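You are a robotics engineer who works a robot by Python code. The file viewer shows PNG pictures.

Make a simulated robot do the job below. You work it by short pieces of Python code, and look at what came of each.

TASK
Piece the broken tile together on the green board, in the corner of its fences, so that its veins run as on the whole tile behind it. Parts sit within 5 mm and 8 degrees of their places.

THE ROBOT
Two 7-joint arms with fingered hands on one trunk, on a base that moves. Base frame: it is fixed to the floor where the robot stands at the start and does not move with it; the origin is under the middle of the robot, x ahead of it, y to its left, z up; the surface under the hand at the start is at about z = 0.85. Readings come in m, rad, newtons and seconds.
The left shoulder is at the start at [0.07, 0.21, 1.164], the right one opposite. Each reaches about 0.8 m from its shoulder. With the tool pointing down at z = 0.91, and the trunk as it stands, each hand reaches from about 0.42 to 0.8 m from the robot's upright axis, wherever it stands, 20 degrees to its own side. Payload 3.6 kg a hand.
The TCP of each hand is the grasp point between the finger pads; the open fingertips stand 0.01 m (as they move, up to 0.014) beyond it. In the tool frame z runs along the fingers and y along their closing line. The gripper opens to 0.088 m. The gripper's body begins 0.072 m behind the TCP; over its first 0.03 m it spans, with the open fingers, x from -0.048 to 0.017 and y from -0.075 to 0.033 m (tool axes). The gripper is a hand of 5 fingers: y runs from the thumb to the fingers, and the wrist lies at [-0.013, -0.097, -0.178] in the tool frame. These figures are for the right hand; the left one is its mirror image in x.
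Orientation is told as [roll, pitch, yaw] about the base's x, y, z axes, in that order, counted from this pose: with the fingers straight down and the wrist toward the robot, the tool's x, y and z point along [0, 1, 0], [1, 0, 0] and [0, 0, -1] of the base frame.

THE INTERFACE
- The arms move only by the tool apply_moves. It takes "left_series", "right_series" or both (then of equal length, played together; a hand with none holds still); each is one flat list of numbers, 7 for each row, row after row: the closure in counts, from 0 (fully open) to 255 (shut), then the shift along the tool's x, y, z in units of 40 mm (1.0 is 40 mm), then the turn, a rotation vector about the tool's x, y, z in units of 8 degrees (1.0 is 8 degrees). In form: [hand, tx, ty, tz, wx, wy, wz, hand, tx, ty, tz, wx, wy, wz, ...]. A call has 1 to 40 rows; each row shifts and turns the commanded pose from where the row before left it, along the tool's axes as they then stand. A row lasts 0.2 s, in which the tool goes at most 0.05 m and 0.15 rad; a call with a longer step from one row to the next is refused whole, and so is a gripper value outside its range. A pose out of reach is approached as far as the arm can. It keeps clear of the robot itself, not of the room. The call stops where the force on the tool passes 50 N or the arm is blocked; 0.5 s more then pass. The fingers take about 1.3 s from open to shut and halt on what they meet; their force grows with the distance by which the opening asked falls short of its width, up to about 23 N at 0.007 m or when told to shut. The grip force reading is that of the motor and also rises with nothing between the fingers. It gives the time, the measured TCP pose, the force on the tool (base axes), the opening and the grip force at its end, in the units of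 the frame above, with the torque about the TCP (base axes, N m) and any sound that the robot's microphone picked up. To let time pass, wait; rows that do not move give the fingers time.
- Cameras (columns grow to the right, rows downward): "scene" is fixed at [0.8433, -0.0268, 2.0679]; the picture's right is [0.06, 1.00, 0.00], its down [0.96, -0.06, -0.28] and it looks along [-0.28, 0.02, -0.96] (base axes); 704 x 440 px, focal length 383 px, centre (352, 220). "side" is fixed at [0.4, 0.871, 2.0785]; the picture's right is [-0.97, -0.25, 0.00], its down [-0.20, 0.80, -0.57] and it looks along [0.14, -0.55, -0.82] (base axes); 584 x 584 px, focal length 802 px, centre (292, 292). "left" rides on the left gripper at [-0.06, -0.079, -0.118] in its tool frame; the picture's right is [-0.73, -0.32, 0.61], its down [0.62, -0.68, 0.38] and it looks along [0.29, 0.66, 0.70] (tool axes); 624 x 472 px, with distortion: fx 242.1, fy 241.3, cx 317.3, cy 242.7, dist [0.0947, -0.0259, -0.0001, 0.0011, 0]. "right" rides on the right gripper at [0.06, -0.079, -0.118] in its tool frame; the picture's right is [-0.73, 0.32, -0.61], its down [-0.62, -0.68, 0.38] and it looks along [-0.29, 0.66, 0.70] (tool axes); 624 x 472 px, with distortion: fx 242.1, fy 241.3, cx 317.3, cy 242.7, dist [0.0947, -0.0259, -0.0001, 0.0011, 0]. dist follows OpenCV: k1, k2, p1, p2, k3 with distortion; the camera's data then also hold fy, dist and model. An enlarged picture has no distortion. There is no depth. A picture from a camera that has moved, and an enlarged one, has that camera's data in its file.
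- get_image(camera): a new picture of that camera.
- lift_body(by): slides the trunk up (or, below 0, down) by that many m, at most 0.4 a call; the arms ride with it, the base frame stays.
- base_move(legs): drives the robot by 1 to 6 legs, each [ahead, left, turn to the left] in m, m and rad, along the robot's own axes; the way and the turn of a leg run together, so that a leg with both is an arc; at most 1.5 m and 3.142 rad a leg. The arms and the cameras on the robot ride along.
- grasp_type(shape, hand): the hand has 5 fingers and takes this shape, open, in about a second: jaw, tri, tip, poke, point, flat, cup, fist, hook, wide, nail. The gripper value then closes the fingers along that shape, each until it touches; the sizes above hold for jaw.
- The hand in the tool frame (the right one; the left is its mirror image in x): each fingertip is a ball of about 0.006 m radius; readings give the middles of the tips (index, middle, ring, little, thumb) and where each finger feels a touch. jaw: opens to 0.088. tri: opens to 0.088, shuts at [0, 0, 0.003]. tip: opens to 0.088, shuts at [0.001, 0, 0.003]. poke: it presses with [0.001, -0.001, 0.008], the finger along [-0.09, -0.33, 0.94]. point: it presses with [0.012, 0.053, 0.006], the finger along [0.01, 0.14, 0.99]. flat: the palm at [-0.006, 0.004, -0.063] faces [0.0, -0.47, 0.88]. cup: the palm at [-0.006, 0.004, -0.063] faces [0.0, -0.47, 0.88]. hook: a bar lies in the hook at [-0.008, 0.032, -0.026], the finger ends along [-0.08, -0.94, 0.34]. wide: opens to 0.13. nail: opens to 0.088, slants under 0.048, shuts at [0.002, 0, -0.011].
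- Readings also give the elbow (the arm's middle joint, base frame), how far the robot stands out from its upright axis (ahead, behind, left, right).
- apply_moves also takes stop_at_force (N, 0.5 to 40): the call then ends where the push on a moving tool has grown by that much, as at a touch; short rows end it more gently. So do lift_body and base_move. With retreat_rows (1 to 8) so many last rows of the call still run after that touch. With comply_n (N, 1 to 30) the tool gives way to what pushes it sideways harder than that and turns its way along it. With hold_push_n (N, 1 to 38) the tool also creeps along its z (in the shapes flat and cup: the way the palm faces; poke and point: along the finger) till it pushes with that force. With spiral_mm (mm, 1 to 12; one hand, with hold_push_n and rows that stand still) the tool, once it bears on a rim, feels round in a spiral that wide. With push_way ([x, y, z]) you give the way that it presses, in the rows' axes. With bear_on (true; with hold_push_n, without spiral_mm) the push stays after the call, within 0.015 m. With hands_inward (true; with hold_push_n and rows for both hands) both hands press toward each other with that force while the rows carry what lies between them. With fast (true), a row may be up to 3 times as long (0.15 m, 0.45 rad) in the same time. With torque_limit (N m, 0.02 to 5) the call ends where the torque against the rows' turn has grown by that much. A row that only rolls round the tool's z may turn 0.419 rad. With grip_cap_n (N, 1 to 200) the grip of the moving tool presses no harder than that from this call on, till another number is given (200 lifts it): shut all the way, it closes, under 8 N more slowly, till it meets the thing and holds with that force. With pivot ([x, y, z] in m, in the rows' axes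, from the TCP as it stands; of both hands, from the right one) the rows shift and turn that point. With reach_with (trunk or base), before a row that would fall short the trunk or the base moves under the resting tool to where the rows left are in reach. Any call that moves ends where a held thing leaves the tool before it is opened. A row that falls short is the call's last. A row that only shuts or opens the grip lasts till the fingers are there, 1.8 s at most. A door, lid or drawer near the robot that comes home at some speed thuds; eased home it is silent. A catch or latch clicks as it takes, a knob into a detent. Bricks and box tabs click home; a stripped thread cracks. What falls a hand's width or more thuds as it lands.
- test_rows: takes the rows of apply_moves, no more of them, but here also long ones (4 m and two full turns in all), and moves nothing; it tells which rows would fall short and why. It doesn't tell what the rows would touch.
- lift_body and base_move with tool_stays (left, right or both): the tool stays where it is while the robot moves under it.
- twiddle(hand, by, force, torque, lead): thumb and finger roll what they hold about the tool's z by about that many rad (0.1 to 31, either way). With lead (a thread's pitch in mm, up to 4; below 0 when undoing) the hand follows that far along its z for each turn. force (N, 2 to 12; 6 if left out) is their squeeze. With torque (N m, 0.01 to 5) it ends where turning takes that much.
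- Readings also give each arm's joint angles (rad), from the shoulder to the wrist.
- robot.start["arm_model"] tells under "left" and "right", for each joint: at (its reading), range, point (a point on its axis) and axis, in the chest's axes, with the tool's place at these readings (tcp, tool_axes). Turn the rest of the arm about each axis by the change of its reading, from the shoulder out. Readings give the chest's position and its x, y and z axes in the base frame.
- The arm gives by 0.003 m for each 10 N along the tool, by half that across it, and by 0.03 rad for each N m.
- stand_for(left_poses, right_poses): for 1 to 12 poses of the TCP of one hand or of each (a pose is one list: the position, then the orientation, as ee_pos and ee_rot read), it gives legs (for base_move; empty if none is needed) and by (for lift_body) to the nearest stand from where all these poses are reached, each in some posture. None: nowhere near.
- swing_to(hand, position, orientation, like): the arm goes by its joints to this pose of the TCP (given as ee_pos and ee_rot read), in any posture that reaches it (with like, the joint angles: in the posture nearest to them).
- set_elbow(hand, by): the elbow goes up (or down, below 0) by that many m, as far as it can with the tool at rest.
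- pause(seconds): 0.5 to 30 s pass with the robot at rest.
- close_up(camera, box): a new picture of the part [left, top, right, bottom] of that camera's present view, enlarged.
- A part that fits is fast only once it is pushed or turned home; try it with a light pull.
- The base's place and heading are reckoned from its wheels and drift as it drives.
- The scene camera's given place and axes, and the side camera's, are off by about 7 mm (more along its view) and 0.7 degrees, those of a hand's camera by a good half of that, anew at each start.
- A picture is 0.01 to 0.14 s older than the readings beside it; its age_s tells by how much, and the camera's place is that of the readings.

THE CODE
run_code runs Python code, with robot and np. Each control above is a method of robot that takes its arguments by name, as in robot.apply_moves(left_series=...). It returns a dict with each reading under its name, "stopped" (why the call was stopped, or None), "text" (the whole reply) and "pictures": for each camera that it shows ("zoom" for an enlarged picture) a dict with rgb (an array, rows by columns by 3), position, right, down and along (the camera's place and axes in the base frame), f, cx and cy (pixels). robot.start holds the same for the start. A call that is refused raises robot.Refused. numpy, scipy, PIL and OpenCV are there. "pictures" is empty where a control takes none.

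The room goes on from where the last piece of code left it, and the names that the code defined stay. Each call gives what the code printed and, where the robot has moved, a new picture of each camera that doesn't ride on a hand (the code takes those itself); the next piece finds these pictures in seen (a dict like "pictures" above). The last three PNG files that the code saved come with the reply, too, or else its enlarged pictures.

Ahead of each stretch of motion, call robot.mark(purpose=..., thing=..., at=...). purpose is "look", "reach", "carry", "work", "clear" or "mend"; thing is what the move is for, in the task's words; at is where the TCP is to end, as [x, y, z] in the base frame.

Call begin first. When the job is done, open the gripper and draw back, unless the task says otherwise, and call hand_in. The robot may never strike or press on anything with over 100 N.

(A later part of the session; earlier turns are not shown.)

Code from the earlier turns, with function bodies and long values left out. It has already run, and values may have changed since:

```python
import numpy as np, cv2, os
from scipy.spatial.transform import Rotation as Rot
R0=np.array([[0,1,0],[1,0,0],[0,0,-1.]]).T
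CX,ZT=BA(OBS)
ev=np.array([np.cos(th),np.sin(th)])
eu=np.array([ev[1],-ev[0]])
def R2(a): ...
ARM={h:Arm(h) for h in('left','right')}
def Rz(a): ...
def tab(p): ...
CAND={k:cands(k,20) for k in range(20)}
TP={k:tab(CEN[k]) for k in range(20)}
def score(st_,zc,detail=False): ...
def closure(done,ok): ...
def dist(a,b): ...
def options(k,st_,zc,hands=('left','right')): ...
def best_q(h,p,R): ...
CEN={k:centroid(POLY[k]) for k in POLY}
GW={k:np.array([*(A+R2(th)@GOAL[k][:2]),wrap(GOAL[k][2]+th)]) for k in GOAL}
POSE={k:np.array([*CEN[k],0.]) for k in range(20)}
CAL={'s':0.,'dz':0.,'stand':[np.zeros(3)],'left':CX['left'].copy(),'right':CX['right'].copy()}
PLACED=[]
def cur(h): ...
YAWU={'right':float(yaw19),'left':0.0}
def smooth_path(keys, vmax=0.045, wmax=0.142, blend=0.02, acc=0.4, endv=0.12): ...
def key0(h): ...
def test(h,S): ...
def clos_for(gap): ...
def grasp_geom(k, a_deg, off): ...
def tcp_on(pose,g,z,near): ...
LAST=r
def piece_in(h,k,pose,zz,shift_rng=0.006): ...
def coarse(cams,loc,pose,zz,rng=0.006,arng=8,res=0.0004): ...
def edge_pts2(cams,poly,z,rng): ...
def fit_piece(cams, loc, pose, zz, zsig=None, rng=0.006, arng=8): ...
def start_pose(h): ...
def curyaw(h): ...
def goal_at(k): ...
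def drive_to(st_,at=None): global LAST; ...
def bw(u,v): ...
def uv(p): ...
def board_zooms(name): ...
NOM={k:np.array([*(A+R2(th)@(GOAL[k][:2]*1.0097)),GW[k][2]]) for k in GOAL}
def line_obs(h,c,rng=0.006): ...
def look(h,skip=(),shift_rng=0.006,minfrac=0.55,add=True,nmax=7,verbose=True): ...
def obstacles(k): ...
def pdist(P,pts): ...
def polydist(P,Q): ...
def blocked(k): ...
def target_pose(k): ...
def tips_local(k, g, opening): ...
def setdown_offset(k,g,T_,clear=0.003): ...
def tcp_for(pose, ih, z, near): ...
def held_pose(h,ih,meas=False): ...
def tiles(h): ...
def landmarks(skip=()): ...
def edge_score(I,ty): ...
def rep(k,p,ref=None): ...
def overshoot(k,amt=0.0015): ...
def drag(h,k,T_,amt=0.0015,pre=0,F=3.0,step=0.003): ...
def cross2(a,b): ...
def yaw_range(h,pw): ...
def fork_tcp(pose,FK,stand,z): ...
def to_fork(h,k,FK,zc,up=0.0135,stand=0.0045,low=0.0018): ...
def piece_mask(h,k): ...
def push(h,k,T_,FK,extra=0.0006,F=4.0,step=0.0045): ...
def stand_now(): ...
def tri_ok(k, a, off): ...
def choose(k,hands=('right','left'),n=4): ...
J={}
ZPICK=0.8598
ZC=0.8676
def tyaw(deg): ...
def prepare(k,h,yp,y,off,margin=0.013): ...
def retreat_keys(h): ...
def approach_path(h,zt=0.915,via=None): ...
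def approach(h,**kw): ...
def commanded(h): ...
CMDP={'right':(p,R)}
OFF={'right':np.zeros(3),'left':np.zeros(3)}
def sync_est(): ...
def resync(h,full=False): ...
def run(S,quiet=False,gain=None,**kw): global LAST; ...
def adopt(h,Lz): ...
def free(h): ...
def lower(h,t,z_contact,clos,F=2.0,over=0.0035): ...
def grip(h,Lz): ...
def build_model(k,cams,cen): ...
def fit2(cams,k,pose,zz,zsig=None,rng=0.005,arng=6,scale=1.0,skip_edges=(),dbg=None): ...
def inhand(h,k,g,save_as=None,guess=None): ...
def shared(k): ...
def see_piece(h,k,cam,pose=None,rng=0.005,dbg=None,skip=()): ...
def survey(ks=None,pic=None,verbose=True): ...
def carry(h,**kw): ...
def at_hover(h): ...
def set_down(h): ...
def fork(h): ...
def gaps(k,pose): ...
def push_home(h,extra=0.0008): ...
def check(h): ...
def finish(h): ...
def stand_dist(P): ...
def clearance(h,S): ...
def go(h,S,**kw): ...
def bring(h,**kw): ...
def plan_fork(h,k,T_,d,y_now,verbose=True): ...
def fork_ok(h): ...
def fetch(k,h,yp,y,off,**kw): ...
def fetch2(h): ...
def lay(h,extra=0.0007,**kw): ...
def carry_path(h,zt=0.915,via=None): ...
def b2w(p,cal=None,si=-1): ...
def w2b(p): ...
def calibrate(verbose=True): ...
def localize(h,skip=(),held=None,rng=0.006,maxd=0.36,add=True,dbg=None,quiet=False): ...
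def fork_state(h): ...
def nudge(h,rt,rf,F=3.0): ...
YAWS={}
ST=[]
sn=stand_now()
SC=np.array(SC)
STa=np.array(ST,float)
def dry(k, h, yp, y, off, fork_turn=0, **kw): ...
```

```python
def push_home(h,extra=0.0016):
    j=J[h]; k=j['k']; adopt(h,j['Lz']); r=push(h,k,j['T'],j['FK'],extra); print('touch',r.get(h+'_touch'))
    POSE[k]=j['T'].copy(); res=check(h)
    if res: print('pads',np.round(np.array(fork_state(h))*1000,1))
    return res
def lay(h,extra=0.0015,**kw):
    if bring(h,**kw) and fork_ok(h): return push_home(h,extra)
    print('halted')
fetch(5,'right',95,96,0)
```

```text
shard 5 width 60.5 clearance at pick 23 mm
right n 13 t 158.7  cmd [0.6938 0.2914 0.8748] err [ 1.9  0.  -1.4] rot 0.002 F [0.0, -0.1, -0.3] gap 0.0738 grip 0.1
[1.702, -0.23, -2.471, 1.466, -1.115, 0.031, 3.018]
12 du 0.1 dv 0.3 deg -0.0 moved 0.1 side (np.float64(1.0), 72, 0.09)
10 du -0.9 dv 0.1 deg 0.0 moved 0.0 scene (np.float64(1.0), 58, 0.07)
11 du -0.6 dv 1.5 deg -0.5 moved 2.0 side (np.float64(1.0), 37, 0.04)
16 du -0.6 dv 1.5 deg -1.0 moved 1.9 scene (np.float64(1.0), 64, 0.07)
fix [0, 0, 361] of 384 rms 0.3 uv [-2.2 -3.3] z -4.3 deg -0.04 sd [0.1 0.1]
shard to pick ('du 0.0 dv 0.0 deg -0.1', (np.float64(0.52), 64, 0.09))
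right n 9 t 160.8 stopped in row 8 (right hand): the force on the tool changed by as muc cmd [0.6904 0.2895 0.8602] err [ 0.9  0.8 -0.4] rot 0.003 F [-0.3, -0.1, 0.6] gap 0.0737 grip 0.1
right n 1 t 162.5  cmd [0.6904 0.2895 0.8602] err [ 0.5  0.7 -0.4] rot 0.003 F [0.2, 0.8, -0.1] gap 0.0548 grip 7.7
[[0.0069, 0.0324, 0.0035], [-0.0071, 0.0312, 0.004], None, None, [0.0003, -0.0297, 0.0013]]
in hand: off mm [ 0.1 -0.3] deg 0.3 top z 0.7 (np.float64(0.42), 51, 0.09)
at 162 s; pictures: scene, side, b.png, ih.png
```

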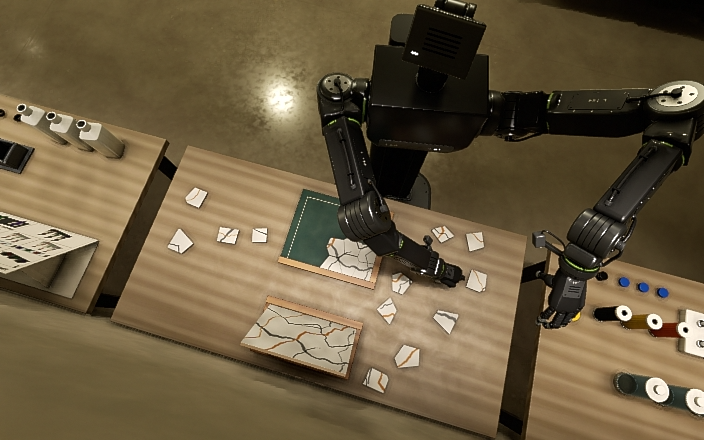

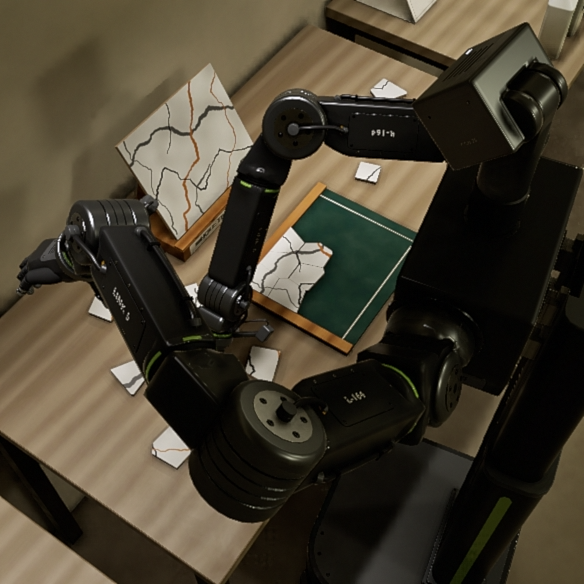

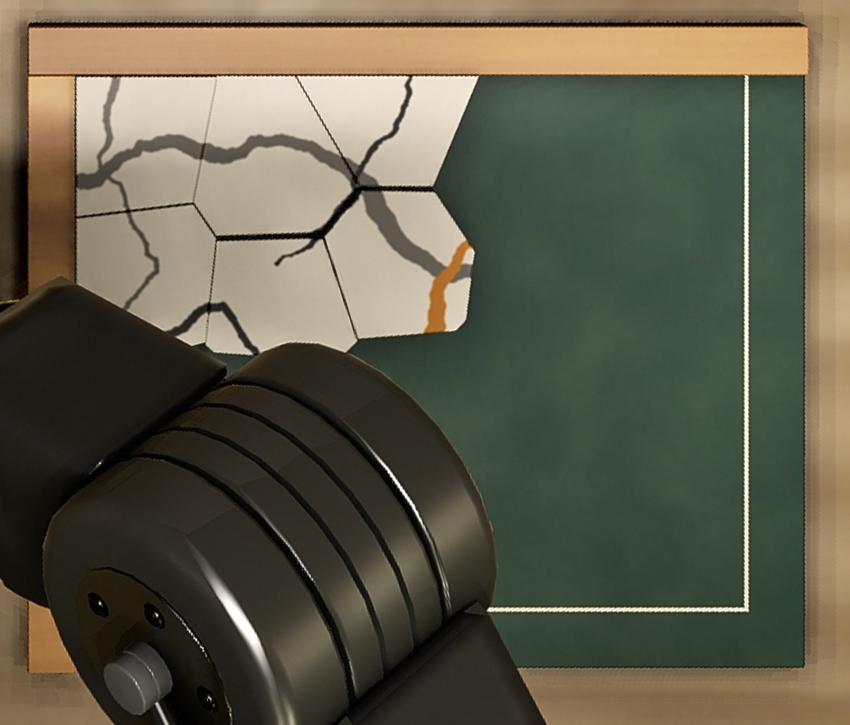

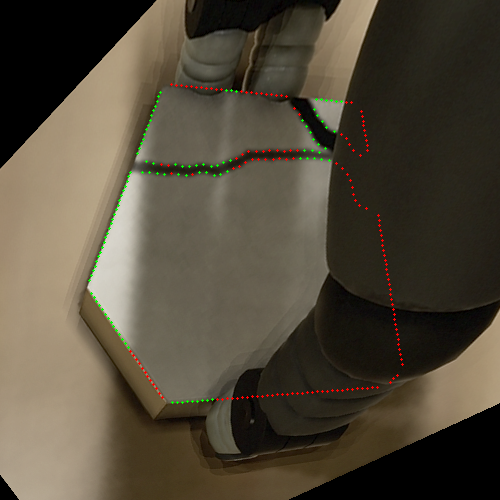

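```python
TIGHT={k:POSE[k].copy() for k in PLACED}
TIGHT[11]=NOM[11]+[*(-0.0005*eu+0.0005*ev),0]; TIGHT[16]=NOM[16]+[*(-0.0011*eu+0.0004*ev),0]
_tp=target_pose
def target_pose(k):
    keep={j:POSE[j] for j in PLACED}
    for j in PLACED:
        if j in TIGHT and (POSE[j]-TIGHT[j])[:2]@(eu-ev)>0.0007: POSE[j]=TIGHT[j]
    try: return _tp(k)
    finally: POSE.update(keep)
def finish(h):
    j=J[h]; k=j['k']; PLACED.append(k); TIGHT[k]=j['T'].copy(); J[h+'_fork']=(j['FK']['back']@R2(j['T'][2]).T@R2(CAL['stand'][-1][2]),); free(h)
def retreat_rows(h):
    k0=key0(h); FK=J.get(h+'_fork')
    if FK is None: return np.zeros((0,5))
    return np.array([[*(k0[:2]+a*FK[0]),k0[2]+z,k0[3],k0[4]] for a,z in((0.002,0.0005),(0.004,0.005),(0.0045,0.014))])
def approach_path(h,zt=0.915,via=None,zend=None):
    j=J[h]; t=tcp_on(POSE[j['k']],j['gp'],zend or ZPICK+0.016,j['ypick']); pre=retreat_rows(h); k0=pre[-1] if len(pre) else np.array(key0(h)); a=k0.copy(); a[2]=max(a[2],0.897); b=np.array([*t,j['open']])
    keys=[k0,a] if a[2]>k0[2]+0.002 else [k0]; bl=[0.01][:len(keys)-1]
    for s_ in(0.2,0.85):
        m=a+(b-a)*s_; m[2]=max(zt,m[2]); m[3]=a[3]+(b[3]-a[3])*(0.17 if s_<0.5 else 0.93); m[4]=a[4]+(b[4]-a[4])*min(1,s_*3)
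        if via is not None: m[:2]+=via
        keys.append(m); bl.append(0.05)
    if zend is None: keys.append([*t[:2],ZPICK+0.031,t[3],j['open']]); bl.append(0.012)
    return np.vstack([pre,smooth_path(keys+[b],blend=bl)])
lay('right')
```

```text
target du -0.2 dv -0.0 deg -0.0 offset uv [19.4  8.1]
right n 10 t 165.7  cmd [0.545  0.051  0.8836] err [-2.1 -0.9  0.2] rot 0.004 F [-0.6, 0.0, -0.9] gap 0.056 grip 7.9
[1.709, 0.764, -2.543, 2.286, 0.506, -0.265, 0.62]
in hand: off mm [-0.5 -0.1] deg 0.4 top z 0.8 (np.float64(0.26), 31, 0.08)
slip since pick [-0.6  0.2] 0.2
fix [71, 32, 154] of 267 rms 0.35 uv [-0.1 -0.1] z -2.0 deg -0.28 sd [0.4 0.1]
right n 9 t 167.7 stopped in row 8 (right hand): the force on the tool changed by as muc cmd [0.5448 0.052  0.868 ] err [ 1.2 -1.5  0.1] rot 0.002 F [0.4, -0.1, -0.9] gap 0.056 grip 7.9
in hand: off mm [-0.9  0.1] deg 0.5 top z 1.4 (np.float64(0.28), 34, 0.09)
fix [69, 31, 142] of 271 rms 0.42 uv [-1.1 -1.7] z -1.8 deg -0.1 sd [0.4 0.1]
set down du -0.9 dv -0.8 deg 0.1
fork thumb on 9 fingers on 3 turn 43 gap 47.0 weights 1.10 0.57 tq -0.2 clr 13.5 margin 75 cost 1.5
right n 15 t 171.8  cmd [0.5171 0.0378 0.8695] err [-0.7  0.1  1.2] rot 0.006 F [0.1, 0.3, -0.9] gap 0.047 grip 0.1
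touch None
fix [71, 0, 122] of 204 rms 0.24 uv [-0.7  1.3] z -1.0 deg -0.17 sd [0.6 0.1]
height over touch 2.3 shard ('du 0.7 dv -0.2 deg -0.1', (np.float64(0.34), 25, 0.09))
right n 10 t 174.1  cmd [0.5414 0.0563 0.8695] err [-0.7 -0.6  1.7] rot 0.005 F [-1.4, 0.9, -0.1] gap 0.0471 grip 0.1
touch [None, [-0.0106, 0.0243, 0.0035], None, None, [-0.0033, -0.0265, 0.0028]]
fix [81, 7, 102] of 228 rms 0.28 uv [ 0.3 -0.6] z -1.6 deg -0.16 sd [0.7 0.4]
home? du 0.9 dv -1.0 deg 0.0 | nominal du 0.7 dv -1.0 deg -0.0 (np.float64(0.36), 35, 0.09) {12: (-0.4, -0.4), 'left': (1.0, 1.0)}
pads [3.9 4.9 5.  3.7]
at 174 s; pictures: scene, side, lz.png, ih.png
```

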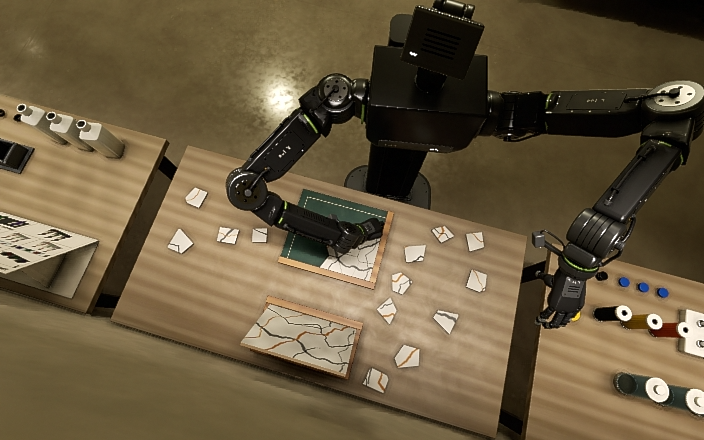

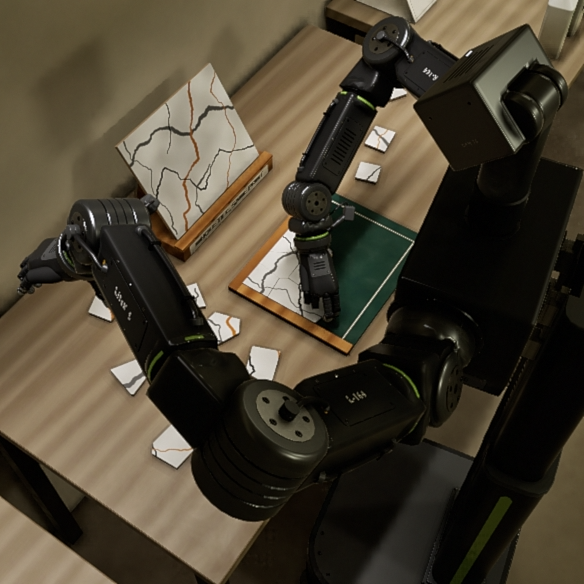

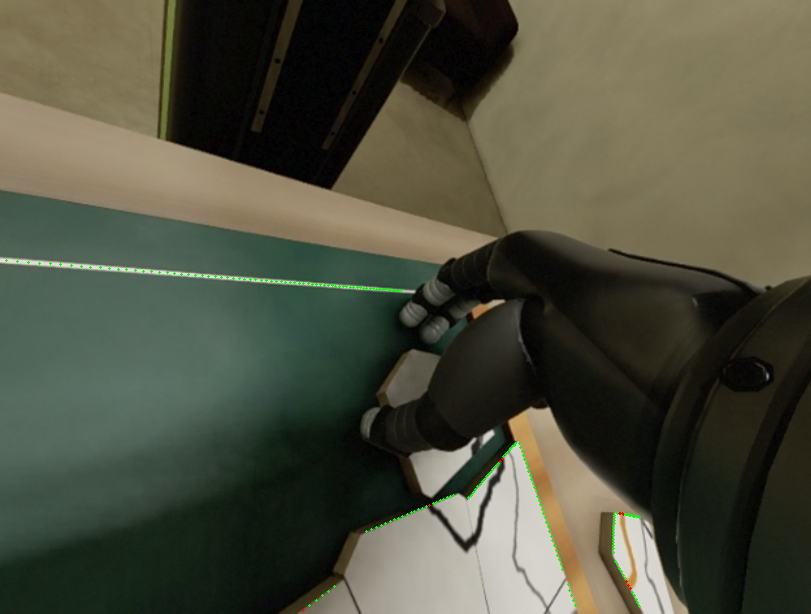

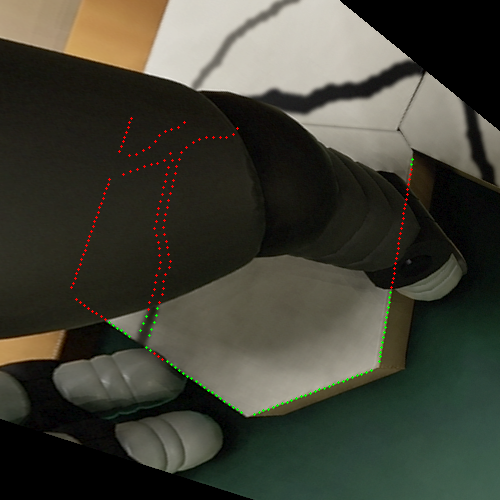

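```python
finish('right'); choose(9); fetch(9,'right',145,99,0)
```

```text
9 31.7 ('right', 142, 96, 0, 25, np.True_, (96, 0, 4.0, 0.0157, 0.0453, 5, 0))
shard 9 width 45.4 clearance at pick 26 mm
right n 12 t 177.4  cmd [0.5602 0.301  0.8758] err [ 3.3  3.3 -0.1] rot 0.002 F [0.1, -0.7, 0.2] gap 0.0588 grip 0.0
[1.319, -0.017, -1.967, 1.597, 1.848, -0.738, -0.972]
10 du -0.9 dv 0.1 deg 0.0 moved 0.0 scene (np.float64(1.0), 58, 0.07)
11 du -0.1 dv -0.1 deg -1.5 moved 1.7 side (np.float64(1.0), 36, 0.06)
16 du -0.3 dv 1.4 deg -1.4 moved 0.4 side (np.float64(1.0), 64, 0.05)
5 du 0.8 dv -0.7 deg -0.1 moved 0.3 side (np.float64(0.95), 69, 0.08)
fix [0, 0, 128] of 142 rms 0.35 uv [-3.5 -2.8] z -1.5 deg -0.07 sd [0.3 0.2]
shard to pick ('du -0.1 dv -0.0 deg 0.1', (np.float64(0.73), 80, 0.09))
right n 10 t 179.8 stopped in row 9 (right hand): the force on the tool changed by as muc cmd [0.5573 0.2987 0.8602] err [ 1.7  0.1 -1.1] rot 0.004 F [-0.9, -0.3, -0.1] gap 0.0587 grip 0.1
right n 1 t 181.5  cmd [0.5573 0.2987 0.8602] err [ 1.6 -0.  -1.1] rot 0.002 F [0.3, 0.0, 0.2] gap 0.0398 grip 8.1
[[0.0082, 0.0196, 0.0026], [-0.0073, 0.0202, 0.003], None, None, [-0.0007, -0.0247, 0.0027]]
in hand: off mm [-2.6 -1.4] deg 0.8 top z 0.6 (np.float64(0.41), 38, 0.09)
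at 181 s; pictures: scene, side, b.png, ih.png
```

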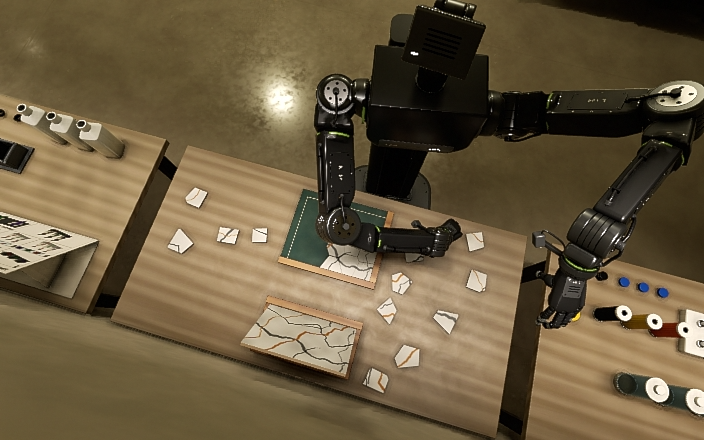

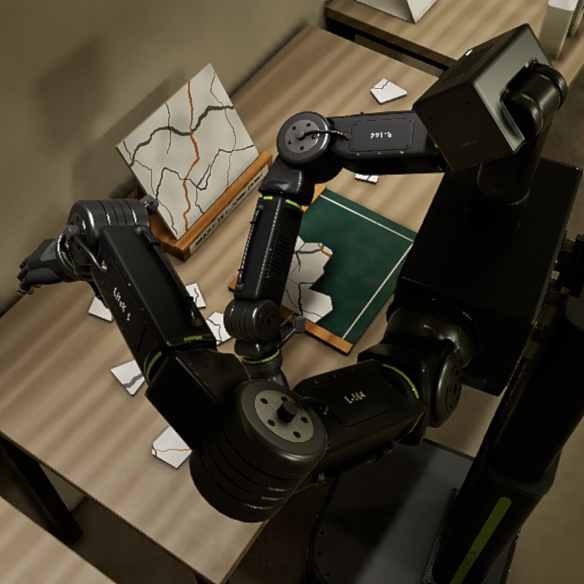

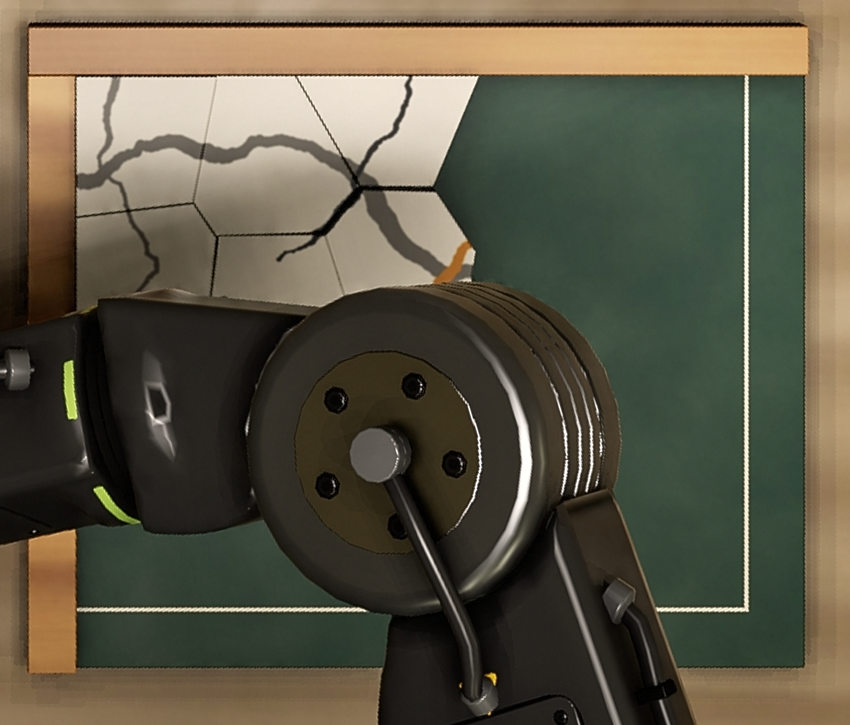

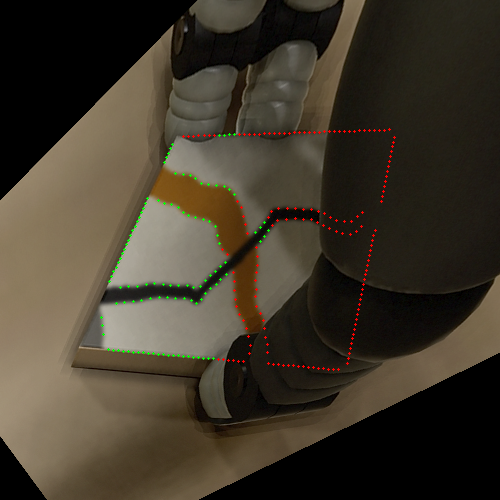

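```python
lay('right')
```

```text
target du 0.4 dv -0.8 deg -0.0 offset uv [20.4  4.9]
right n 11 t 185.0  cmd [ 0.5337 -0.0012  0.8836] err [-1.4  0.8  2.1] rot 0.004 F [-0.3, 0.4, -0.1] gap 0.039 grip 7.6
[1.41, 1.154, -2.164, 2.272, 1.316, -0.473, -0.497]
in hand: off mm [-1.7 -2.5] deg -0.3 top z -0.5 (np.float64(0.06), 6, 0.04)
slip since pick [ 0.9 -1. ] -1.1
fix [95, 33, 133] of 275 rms 0.2 uv [-0.3 -0.5] z 0.1 deg -0.03 sd [0.2 0.1]
right n 9 t 187.2 stopped in row 9 (right hand): the force on the tool changed by as muc cmd [ 5.322e-01 -8.000e-04  8.680e-01] err [-0.1  0.8  0.3] rot 0.004 F [0.5, -0.4, -0.4] gap 0.0392 grip 7.9
in hand: off mm [-2.6 -2. ] deg 0.8 top z 0.6 (np.float64(0.14), 13, 0.12)
fix [93, 30, 128] of 267 rms 0.31 uv [-0.6 -0.5] z -1.5 deg -0.07 sd [0.2 0.1]
set down du -0.8 dv 0.6 deg -0.0
fork thumb on 0 fingers on 6 turn 38 gap 36.0 weights 1.06 0.34 tq 0.3 clr 6.1 margin 68 cost 1.8
right n 14 t 191.2  cmd [ 0.5078 -0.0126  0.8695] err [0.1 2.3 0.5] rot 0.003 F [0.3, 0.0, 0.4] gap 0.0358 grip 0.0
touch None
fix [77, 0, 79] of 170 rms 0.11 uv [-2.   1.1] z -1.7 deg -0.07 sd [0.5 0.1]
height over touch 1.4 shard ('du -0.4 dv -0.3 deg 0.1', (np.float64(0.37), 36, 0.09))
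right n 9 t 193.4  cmd [0.5298 0.0054 0.8695] err [0.5 1.4 0.6] rot 0.003 F [0.0, 0.9, -0.1] gap 0.0362 grip 0.1
touch [None, [-0.0098, 0.0184, 0.0033], None, None, [-0.0039, -0.0198, 0.0038]]
fix [87, 0, 81] of 183 rms 0.3 uv [ 0.5 -0. ] z -2.0 deg -0.11 sd [0.5 0.2]
home? du 1.4 dv -0.4 deg -0.5 | nominal du 1.8 dv -1.2 deg -0.6 (np.float64(0.34), 20, 0.11) {11: (-0.3, -1.1), 5: (1.6, 2.0)}
pads [3.5 5.2 5.  4.3]
at 193 s; pictures: scene, side, lz.png, ih.png
```

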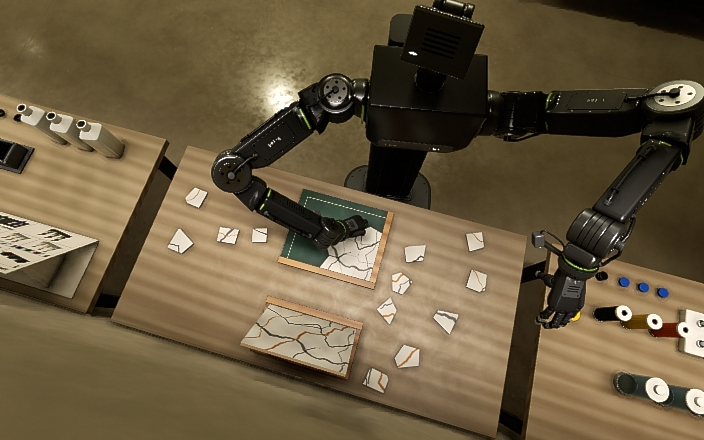

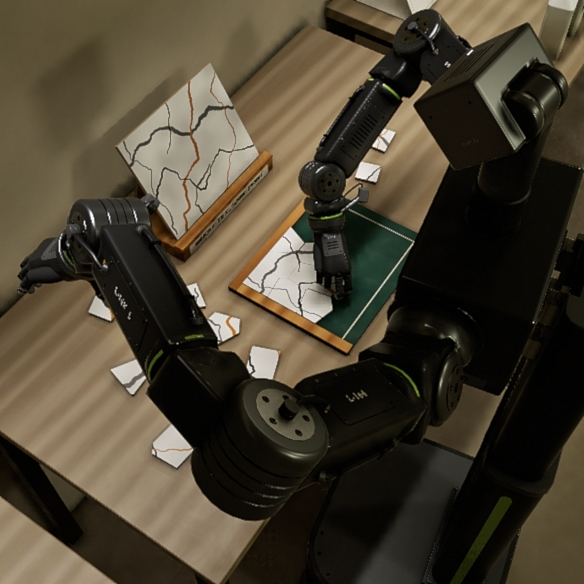

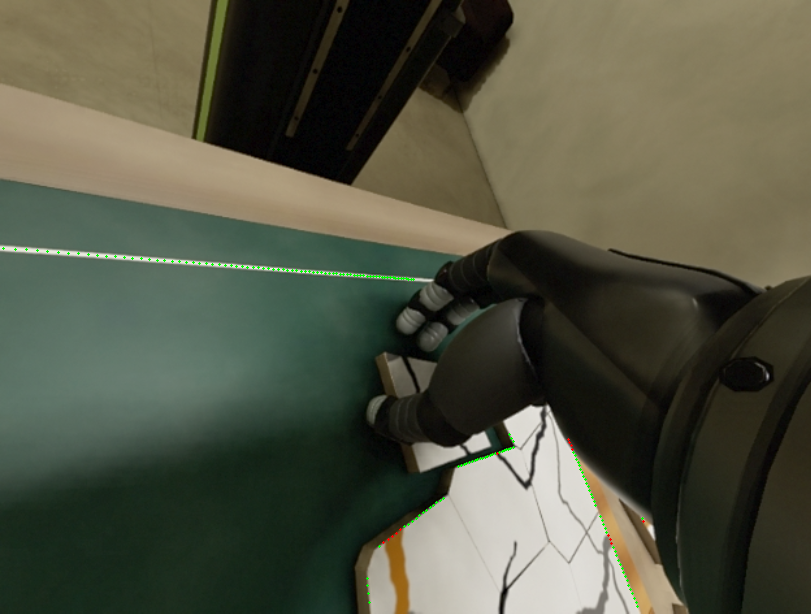

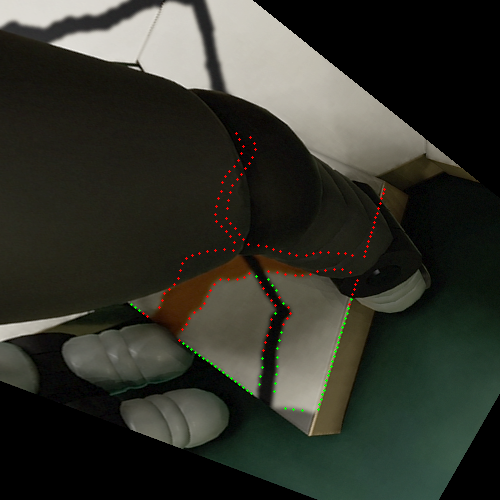

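```python
def push(h,k,T_,FK,extra=(0.0024,0.0013),F=4.0,step=0.0045):
    k0=key0(h); ex=np.linalg.solve(np.stack([FK['nt'],FK['nf']]),extra); t=tcp_on(T_,(FK['g'][0]-ex,FK['g'][1]),k0[2],FK['yb']); d=np.array(t[:2])-k0[:2]; L=np.linalg.norm(d); s_=[];rem=L
    for st_ in(0.001,0.0015,0.0022,0.003):
        if rem>0: s_.append(rem); rem-=st_
    if rem>0: n=int(np.ceil(rem/step)); s_+=[rem*i/n for i in range(n,0,-1)]
    S=[[*(k0[:2]+d*a/L),k0[2],k0[3]+(t[3]-k0[3])*a/L,k0[4]] for a in sorted(s_)]
    return run({h:np.array(S)},stop_at_force=F)
def lay(h,extra=(0.0024,0.0013),**kw):
    if bring(h,**kw) and fork_ok(h): return push_home(h,extra)
    print('halted')
nudge('right',0.002,-0.0003,F=4.0); survey([5,11,12,16])
```

```text
right n 3 t 194.6  cmd [0.5308 0.0072 0.8695] err [ 0.6 -0.2  0.2] rot 0.003 F [-1.2, -0.9, -0.2] gap 0.0359 grip 0.1
touch [None, [-0.0089, 0.0199, 0.0033], None, None, [-0.0045, -0.0214, 0.0026]]
fix [88, 0, 79] of 185 rms 0.28 uv [ 1. -1.] z -2.1 deg -0.13 sd [0.5 0.3]
home? du -0.2 dv -0.8 deg -0.1 | nominal du 0.1 dv -1.5 deg -0.1 (np.float64(0.34), 21, 0.11) {11: (-0.2, -1.4), 5: (0.2, 0.2)}
[3.7 4.2 3.6 3.5]
5 du 0.6 dv -0.2 deg -0.3 moved 0.5 scene (np.float64(0.86), 64, 0.11)
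11 du -0.6 dv -1.2 deg -0.5 moved 1.1 scene (np.float64(0.82), 31, 0.2)
12 du 0.1 dv -0.0 deg 0.0 moved 0.4 scene (np.float64(1.0), 48, 0.06)
16 not seen None
at 195 s; pictures: scene, side, ih.png
```

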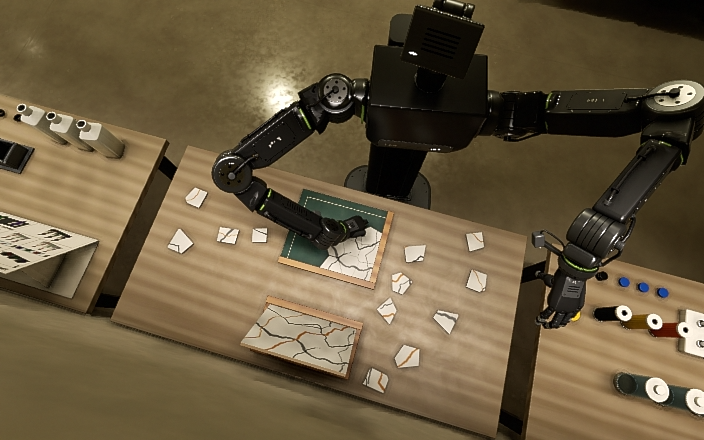

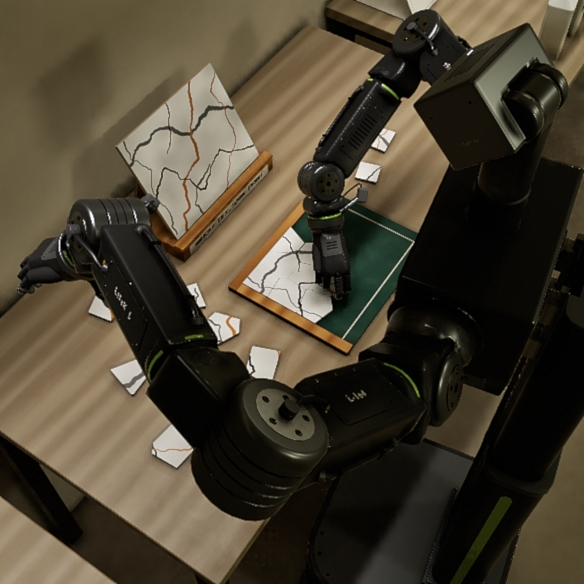

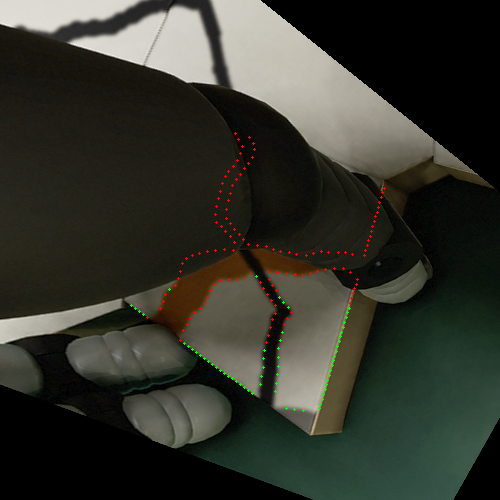

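```python
finish('right')
def choose(k,hands=('right','left'),n=3,st_=None):
    st_=st_ or stand_now(); out=[]
    for sc_,h,yp,y,m,c in options(k,st_,1.25,hands):
        off=c[1] if (y-c[0])%360==0 else -c[1]
        ok=bool(tri_ok(k,y,off)); out.append((sc_-(0 if ok else 15),h,yp,y,off,m,ok,c))
    out.sort(key=lambda r:-r[0]); seen_=[]
    for o in out:
        if all(o[1]!=s_[1] or abs(o[3]-s_[3])>25 or abs(o[2]-s_[2])>25 for s_ in seen_): seen_.append(o)
    for o in seen_[:n]: print('  ',k,round(o[0],1),o[1:])
    return seen_
for st_ in[(0.23,0.19,-5),(0.14,0.11,-5)]:
    print(st_)
    for k in(1,0,3,6,7,2,8,13,15,18,4,14): choose(k,st_=st_)
```

```text
(0.23, 0.19, -5)
   1 8.1 ('left', 12, -168, 0, 22, True, (12, 0, 12.0, 0.0126, 0.0588, 'far', 2))
   1 -21.7 ('left', 84, -96, 0, 1, True, (84, 0, 16.6, 0.0116, 0.0658, 10, 8))
   0 32.1 ('left', -7, -84, 0, 37, True, (96, 0, 2.7, 0.0247, 0.0494, 9, 13))
   6 8.8 ('left', -15, -189, 0, 21, True, (171, 0, 9.1, 0.0106, 0.0583, 'near', 9))
   7 -6.4 ('right', 104, 84, 0, -3, True, (84, 0, 11.7, 0.0206, 0.0616, 6, 4))
   2 2.5 ('left', -13, -177, 0, 22, True, (3, 0, 17.4, 0.0268, 0.0496, 1, 13))
   13 11.3 ('right', -19, 177, 0, 48, True, (177, 0, 12.6, 0.0211, 0.0586, 4, 2))
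   13 -5.4 ('right', -109, 87, 0, 6, True, (87, 0, 11.3, 0.0207, 0.0611, 0, 18))
   15 -11.1 ('right', 106, 9, 0, -2, True, (9, 0, 12.6, 0.019, 0.0615, 8, 18))
   4 33.7 ('left', -6, -90, 0, 36, True, (90, 0, 1.4, 0.016, 0.0598, 7, 14))
   4 26.8 ('left', -90, -174, 0, 31, True, (6, 0, 6.0, 0.0213, 0.0543, 13, 'near'))
(0.14, 0.11, -5)
   1 -18.4 ('left', 12, -168, 0, -4, True, (12, 0, 12.0, 0.0126, 0.0588, 'far', 2))
   3 19.4 ('left', -40, -186, 0, 47, True, (174, 0, 8.9, 0.0154, 0.0484, 'near', 5))
   3 7.0 ('left', 65, -81, 0, 17, True, (99, 0, 12.0, 0.0182, 0.0488, 'left', 6))
   6 13.3 ('left', -15, -189, 0, 46, True, (171, 0, 9.1, 0.0106, 0.0583, 'near', 9))
   6 -30.1 ('left', 48, -126, 0, -2, True, (54, 0, 18.3, 0.0085, 0.0594, 5, 7))
   7 23.4 ('left', -79, -99, 0, 53, True, (81, 0, 10.4, 0.019, 0.0616, 6, 4))
   7 21.8 ('left', -157, -177, 0, 12, True, (3, 0, 3.0, 0.0218, 0.0501, 0, 'near'))
   2 21.4 ('left', 71, -93, 0, 31, True, (87, 0, 4.0, 0.0106, 0.0628, 16, 15))
   2 -9.9 ('left', -13, -177, 0, 9, True, (3, 0, 17.4, 0.0268, 0.0496, 1, 13))
   8 25.4 ('left', -68, 0, 0, 19, True, (0, 0, 3.7, 0.021, 0.0506, 'far', 15))
   13 11.3 ('right', -19, 177, 0, 27, True, (177, 0, 12.6, 0.0211, 0.0586, 4, 2))
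   13 -16.7 ('right', -109, 87, 0, -5, True, (87, 0, 11.3, 0.0207, 0.0611, 0, 18))
   15 26.8 ('right', 97, 0, 0, 22, True, (0, 0, 3.6, 0.0227, 0.0605, 8, 18))
   18 28.8 ('right', -8, 180, 0, 39, True, (0, 0, 1.2, 0.0185, 0.0579, 15, 14))
   4 33.7 ('left', -6, -90, 0, 54, True, (90, 0, 1.4, 0.016, 0.0598, 7, 14))
   4 2.3 ('left', -90, -174, 0, 1, True, (6, 0, 6.0, 0.0213, 0.0543, 13, 'near'))
   14 30.3 ('right', 16, 180, 0, 45, True, (0, 0, 1.0, 0.0229, 0.0447, 18, 'near'))
   14 -23.6 ('left', 1, -195, 0, -5, True, (165, 0, 16.0, 0.0169, 0.0463, 'near', 18))
at 195 s; pictures: none, as the robot has not moved
```

```python
ql=np.array(LAST['left_joint angles']); Rc=np.array(LAST['chest axes']); pc=np.array(LAST['chest position']); hd=LAST['robot x, y, heading'][2]; Rh=Rz(hd)
def to_tab(p): return tab(b2w(pc+Rh@p)).round(2)
for tgt,yw in[((0.50,0.30,1.0),17),((0.5,0.3,1.06),17)]:
    qb,el,m,sw=best_q('left',np.array([tgt[0],tgt[1],tgt[2]-1.25]),Rz(np.radians(yw))@R0); print(tgt,qb.round(2),el.round(2),m.round(2),sw)
    for s_ in np.linspace(0,1,9):
        p,R,P,W=ARM['left'].fk(ql+(qb-ql)*s_); print('  ',to_tab(p),to_tab(P[5]),to_tab(P[3]),R[:,2].round(1))
for p_,yw in[((0.572,0.308,0.875),17),((0.39,-0.09,0.875),-163),((0.665,0.24,0.865),-2),((0.28,0.0,0.87),-79)]: print(p_,[np.round(v,2) for v in best_q('left',np.array(p_)-[0,0,1.25],Rz(np.radians(yw))@R0)])
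```

```text
(0.5, 0.3, 1.0) [ 1.93  1.15 -2.25  2.1   0.82 -1.06  1.52] [0.21 0.48 0.04] 0.31 72.0
   [0.63 0.62 1.26] [0.53 0.61 1.44] [0.26 0.73 1.44] [ 0.  0. -1.]
   [0.59 0.72 1.25] [0.49 0.69 1.42] [0.21 0.75 1.42] [ 0.1 -0.  -1. ]
   [0.56 0.78 1.21] [0.46 0.75 1.38] [0.17 0.77 1.38] [ 0.1 -0.1 -1. ]
   [0.54 0.8  1.15] [0.44 0.78 1.33] [0.15 0.78 1.33] [ 0.1 -0.2 -1. ]
   [0.55 0.78 1.09] [0.45 0.77 1.27] [0.16 0.79 1.28] [ 0.1 -0.3 -1. ]
   [0.57 0.74 1.05] [0.48 0.74 1.23] [0.19 0.8  1.25] [ 0.  -0.3 -0.9]
   [0.59 0.69 1.02] [0.51 0.69 1.2 ] [0.24 0.8  1.24] [-0.  -0.3 -1. ]
   [0.61 0.66 1.01] [0.52 0.65 1.19] [0.28 0.79 1.25] [-0.  -0.2 -1. ]
   [0.62 0.65 1.01] [0.53 0.62 1.18] [0.31 0.78 1.29] [ 0.  0. -1.]
(0.5, 0.3, 1.06) [ 2.08  1.18 -2.21  2.13  1.   -1.15  1.4 ] [0.2  0.48 0.05] 0.27 76.0
   [0.63 0.62 1.26] [0.53 0.61 1.44] [0.26 0.73 1.44] [ 0.  0. -1.]
   [0.59 0.72 1.26] [0.49 0.69 1.43] [0.2  0.75 1.42] [ 0.1 -0.  -1. ]
   [0.55 0.77 1.22] [0.45 0.75 1.4 ] [0.16 0.77 1.38] [ 0.1 -0.1 -1. ]
   [0.54 0.79 1.17] [0.44 0.77 1.35] [0.15 0.78 1.33] [ 0.1 -0.2 -1. ]
   [0.55 0.77 1.12] [0.45 0.77 1.3 ] [0.16 0.79 1.29] [ 0.1 -0.3 -0.9]
   [0.57 0.73 1.09] [0.47 0.74 1.26] [0.19 0.8  1.26] [ 0.  -0.3 -0.9]
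   [0.6  0.69 1.07] [0.5  0.7  1.25] [0.23 0.8  1.25] [-0.  -0.3 -1. ]
   [0.61 0.65 1.06] [0.52 0.65 1.24] [0.27 0.79 1.27] [-0.  -0.2 -1. ]
   [0.62 0.65 1.07] [0.53 0.62 1.24] [0.3  0.78 1.31] [ 0.  0. -1.]
(0.572, 0.308, 0.875) [array([ 1.39,  0.93, -1.95,  1.6 ,  0.66, -0.84,  1.5 ]), array([ 0.27,  0.44, -0.05]), np.float64(0.57), np.float64(72.0)]
(0.39, -0.09, 0.875) [array([ 1.49, -0.14, -2.21,  1.09,  2.53, -1.16, -2.01]), array([ 0.37,  0.14, -0.04]), np.float64(0.26), np.float64(60.0)]
(0.665, 0.24, 0.865) [array([ 1.26,  0.61, -1.74,  1.09,  1.  , -0.62,  0.82]), array([ 0.32,  0.36, -0.09]), np.float64(0.79), np.float64(80.0)]
(0.28, 0.0, 0.87) [array([ 1.46,  0.5 , -2.28,  2.26,  0.34, -0.61,  1.  ]), array([ 0.35,  0.34, -0.05]), np.float64(0.25), np.float64(72.0)]
at 195 s; pictures: none, as the robot has not moved
```

```python
def rob2b(xy):
    x,y,hd=LAST['robot x, y, heading']; return np.array(LAST['chest position'][:2])+R2(hd)@np.array(xy)
def park_path(h,xy,yaw_deg,z=0.95,clos=None):
    pre=retreat_rows(h); k0=pre[-1] if len(pre) else np.array(key0(h)); a=k0.copy(); a[2]=max(a[2],0.9)
    b=np.array([*rob2b(xy),z,np.radians(yaw_deg)+LAST['robot x, y, heading'][2],k0[4] if clos is None else clos]); m=a+(b-a)*0.25; m[2]=max(m[2],0.925)
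    return np.vstack([pre,smooth_path([k0,a,m,b],blend=[0.01,0.05])])
S=park_path('right',(0.43,-0.42),-10,clos=clos_for(0.075)); robot.mark(purpose='clear',thing='shard 9 of the broken tile',at=[float(v) for v in S[-1,:3]])
r=go('right',S)
if r:
    J['right_fork']=None; print(r['right_joint angles']); survey(pic='b.png')
    STB=(0.23,0.19,-5); r1=(TP[1]-np.array(STB[:2]))@R2(np.radians(STB[2]))
    qb,el,m,sw=best_q('left',np.array([*r1,0.99-1.25]),Rz(np.radians(17))@R0); print(qb.round(2),m)
    robot.mark(purpose='reach',thing='shard 1 of the broken tile',at=[float(v) for v in w2b([*CEN[1],ZT])])
    LAST=robot.grasp_type(shape='tri',hand='left'); yb=np.radians(17)+LAST['robot x, y, heading'][2]
    LAST=robot.swing_to(hand='left',position=[*map(float,rob2b(r1)),0.99],orientation=[0,0,float(yb)],like=qb.tolist())
    print(LAST['stopped'],LAST['left_ee_pos'],LAST['left_ee_rot'],LAST['left_joint angles'],LAST['left_fingertips'])
    YAWU['left']=yb; resync('left',True)
    localize('left',dbg='lz.png',maxd=0.5); calibrate()
```

```text
right n 23 t 199.8  cmd [ 0.6219 -0.2886  0.95  ] err [-0.2  0.2 -0.4] rot 0.002 F [-0.1, 0.6, 0.7] gap 0.0746 grip 0.0
[1.485, 1.611, -1.927, 2.065, 0.764, -0.742, 1.019]
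19 du 0.2 dv 0.3 deg -0.0 moved 0.0 scene (np.float64(1.0), 104, 0.09)
17 du -0.6 dv -0.2 deg 0.0 moved 0.0 scene (np.float64(1.0), 15, 0.07)
12 du 0.1 dv -0.0 deg 0.0 moved 0.0 scene (np.float64(1.0), 48, 0.06)
10 du -0.9 dv 0.1 deg 0.0 moved 0.0 scene (np.float64(1.0), 58, 0.07)
11 du -0.5 dv -0.9 deg -0.0 moved 0.3 scene (np.float64(1.0), 36, 0.05)
16 du -0.1 dv 1.2 deg -1.1 moved 0.3 scene (np.float64(1.0), 64, 0.07)
5 du 0.6 dv -0.2 deg -0.5 moved 0.0 scene (np.float64(1.0), 67, 0.07)
9 du 0.0 dv -1.6 deg 0.0 moved 0.2 scene (np.float64(1.0), 74, 0.07)
[ 1.76  1.   -2.09  1.78  0.92 -0.96  1.37] 0.45007442695789734
None [0.8822, 0.4054, 0.9895] [-0.001, 0.002, 0.131] [1.735, 1.004, -2.061, 1.773, 0.908, -0.965, 1.37] [[-0.007, 0.0489, 0.0021], [0.0067, 0.0493, 0.003], [0.0212, -0.0063, -0.0461], [0.0303, -0.007, -0.0504], [0.0003, -0.05, 0.0004]]
fix [0, 0, 53] of 53 rms 0.34 uv [-0.3  0.1] z -0.5 deg -0.03 sd [0.6 0.8]
scale -0.0057(0.0011) dz 0.0016(0.0021) stand [-1.4  0.8 -1.8  0.2] [0.3 0.3 1.2 0.8]
L [-1.2  1.6 -1.9  2.   3.6  0.5] [1.5 1.2 1.5 1.8 1.9 1.7]
R [ 2.4  3.7  1.  -5.  -9.5 -3.7] [1.2 0.8 1.4 0.9 0.8 1. ]
res [0.3, 0.4, 0.4, 0.5, 0.3, 0.3, 0.4, 0.6, 0.6, 0.3, 0.3, 0.5, 0.6, 0.2, 0.4, 0.6, 0.5, 0.5, 0.5, 0.2, 0.4, 0.6, 0.4, 0.4, 0.4, 0.3, 0.6, 0.6, 0.6, 0.1, 0.1]
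at 205 s; pictures: scene, side, b.png, lz.png
```

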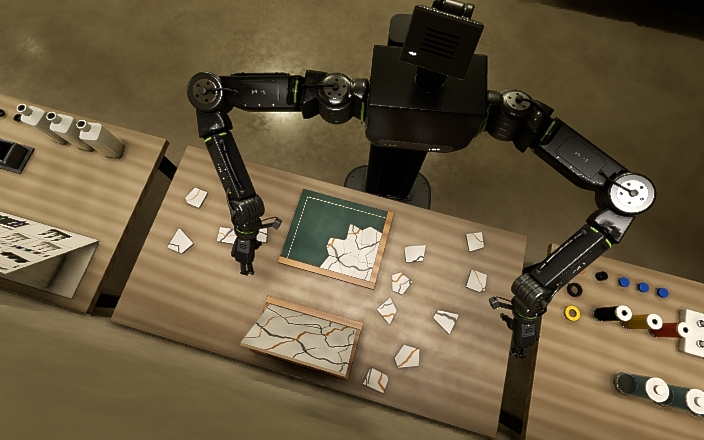

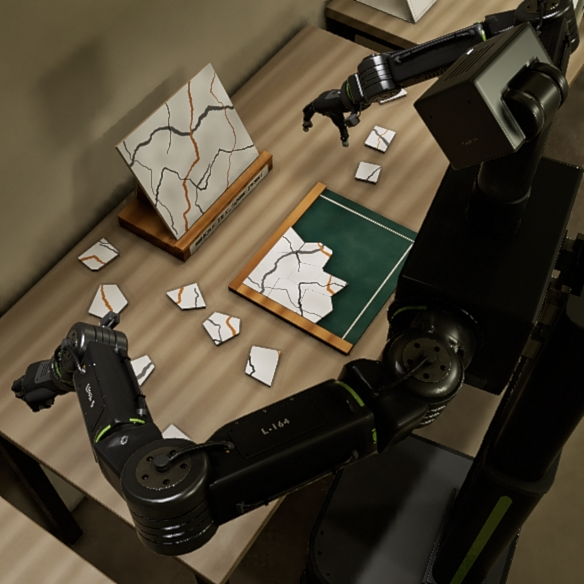

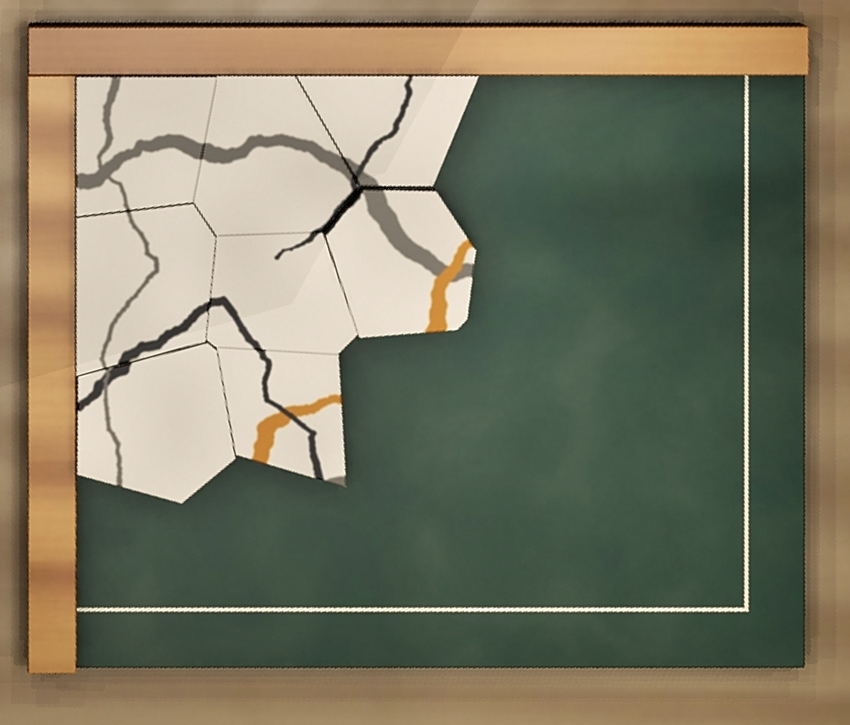

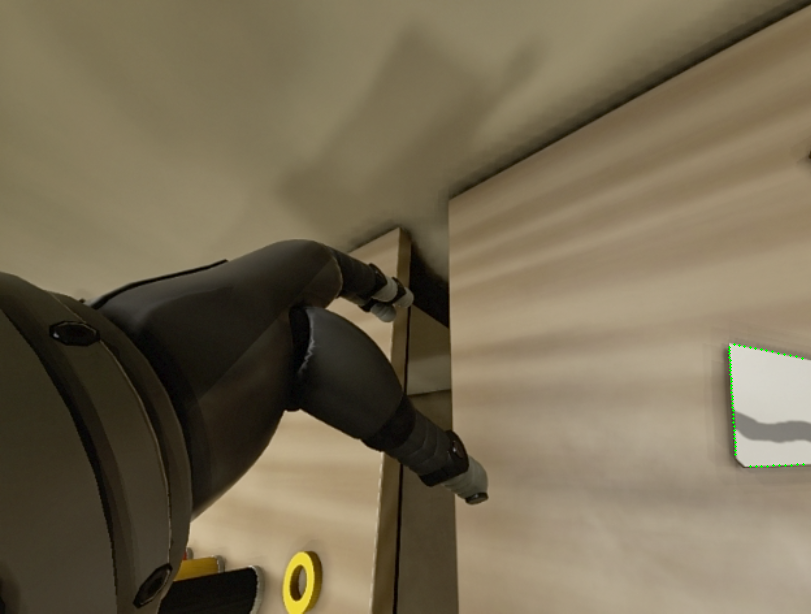

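```python
def drive(st_):
    r=drive_to(st_)
    for h in('left','right'): OFF[h]=np.zeros(3); resync(h,True); print(h,CMDP[h][0].round(4),Rot.from_matrix(CMDP[h][1]@R0.T).as_euler('xyz').round(4),np.round(YAWU[h],3),cur(h)[0])
    return r
def register():
    for h in('right','left'):
        Lz=localize(h,rng=0.012,maxd=0.45,add=False)
        if Lz and Lz['rms']<0.7 and Lz['sd'].max()<0.002:
            CAL['stand'][-1][:2]+=Lz['e'][:2]; break
    for h in('right','left'): localize(h,rng=0.008,maxd=0.45)
    calibrate(); print(np.round(stand_now(),3))
r=drive(STB); register(); localize('left',add=False,dbg='lz.png',maxd=0.45)
```

```text
leg [ 0.038 -0.09 ] -0.26
None 207.1 [0.2763, 0.0975, -0.418] wanted [0.2761 0.1036] -0.4246 [0.277, 0.0969, 1.2539]
left [0.9257 0.1427 0.99  ] [-3.300e-03  1.000e-04 -1.266e-01] -0.128 [0.9243 0.1426 0.9889]
right [ 0.4965 -0.4628  0.95  ] [-0.0049  0.0016 -0.5943] -0.599 [ 0.4983 -0.4626  0.9503]
fix [0, 0, 190] of 198 rms 0.21 uv [1.4 1. ] z -1.9 deg -0.05 sd [0.4 0.4]
fix [0, 0, 191] of 197 rms 0.28 uv [0. 0.] z -1.9 deg -0.04 sd [0.4 0.4]
fix [0, 0, 221] of 240 rms 0.16 uv [-1.3 -0.4] z -0.3 deg -0.03 sd [0.5 0.6]
scale -0.0057(0.0011) dz 0.0018(0.0020) stand [-1.8 -0.2 -3.8  0.4] [1.  1.  2.1 0.8]
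L [-1.4  1.6 -1.9  2.2  3.6  0.7] [1.5 1.1 1.5 1.7 1.9 1.7]
R [ 2.4  3.7  1.  -5.  -9.5 -3.7] [1.2 0.8 1.4 0.9 0.8 1. ]
res [0.3, 0.4, 0.5, 0.5, 0.3, 0.3, 0.4, 0.6, 0.6, 0.3, 0.3, 0.5, 0.6, 0.2, 0.4, 0.6, 0.5, 0.5, 0.5, 0.2, 0.4, 0.6, 0.4, 0.4, 0.4, 0.3, 0.6, 0.6, 0.6, 0.1, 0.1, 0.2, 0.2]
[ 0.229  0.184 -4.736]
fix [0, 0, 215] of 237 rms 0.13 uv [-1.5  1.1] z -0.7 deg 0.09 sd [0.5 0.5]
at 207 s; pictures: scene, side, lz.png
```

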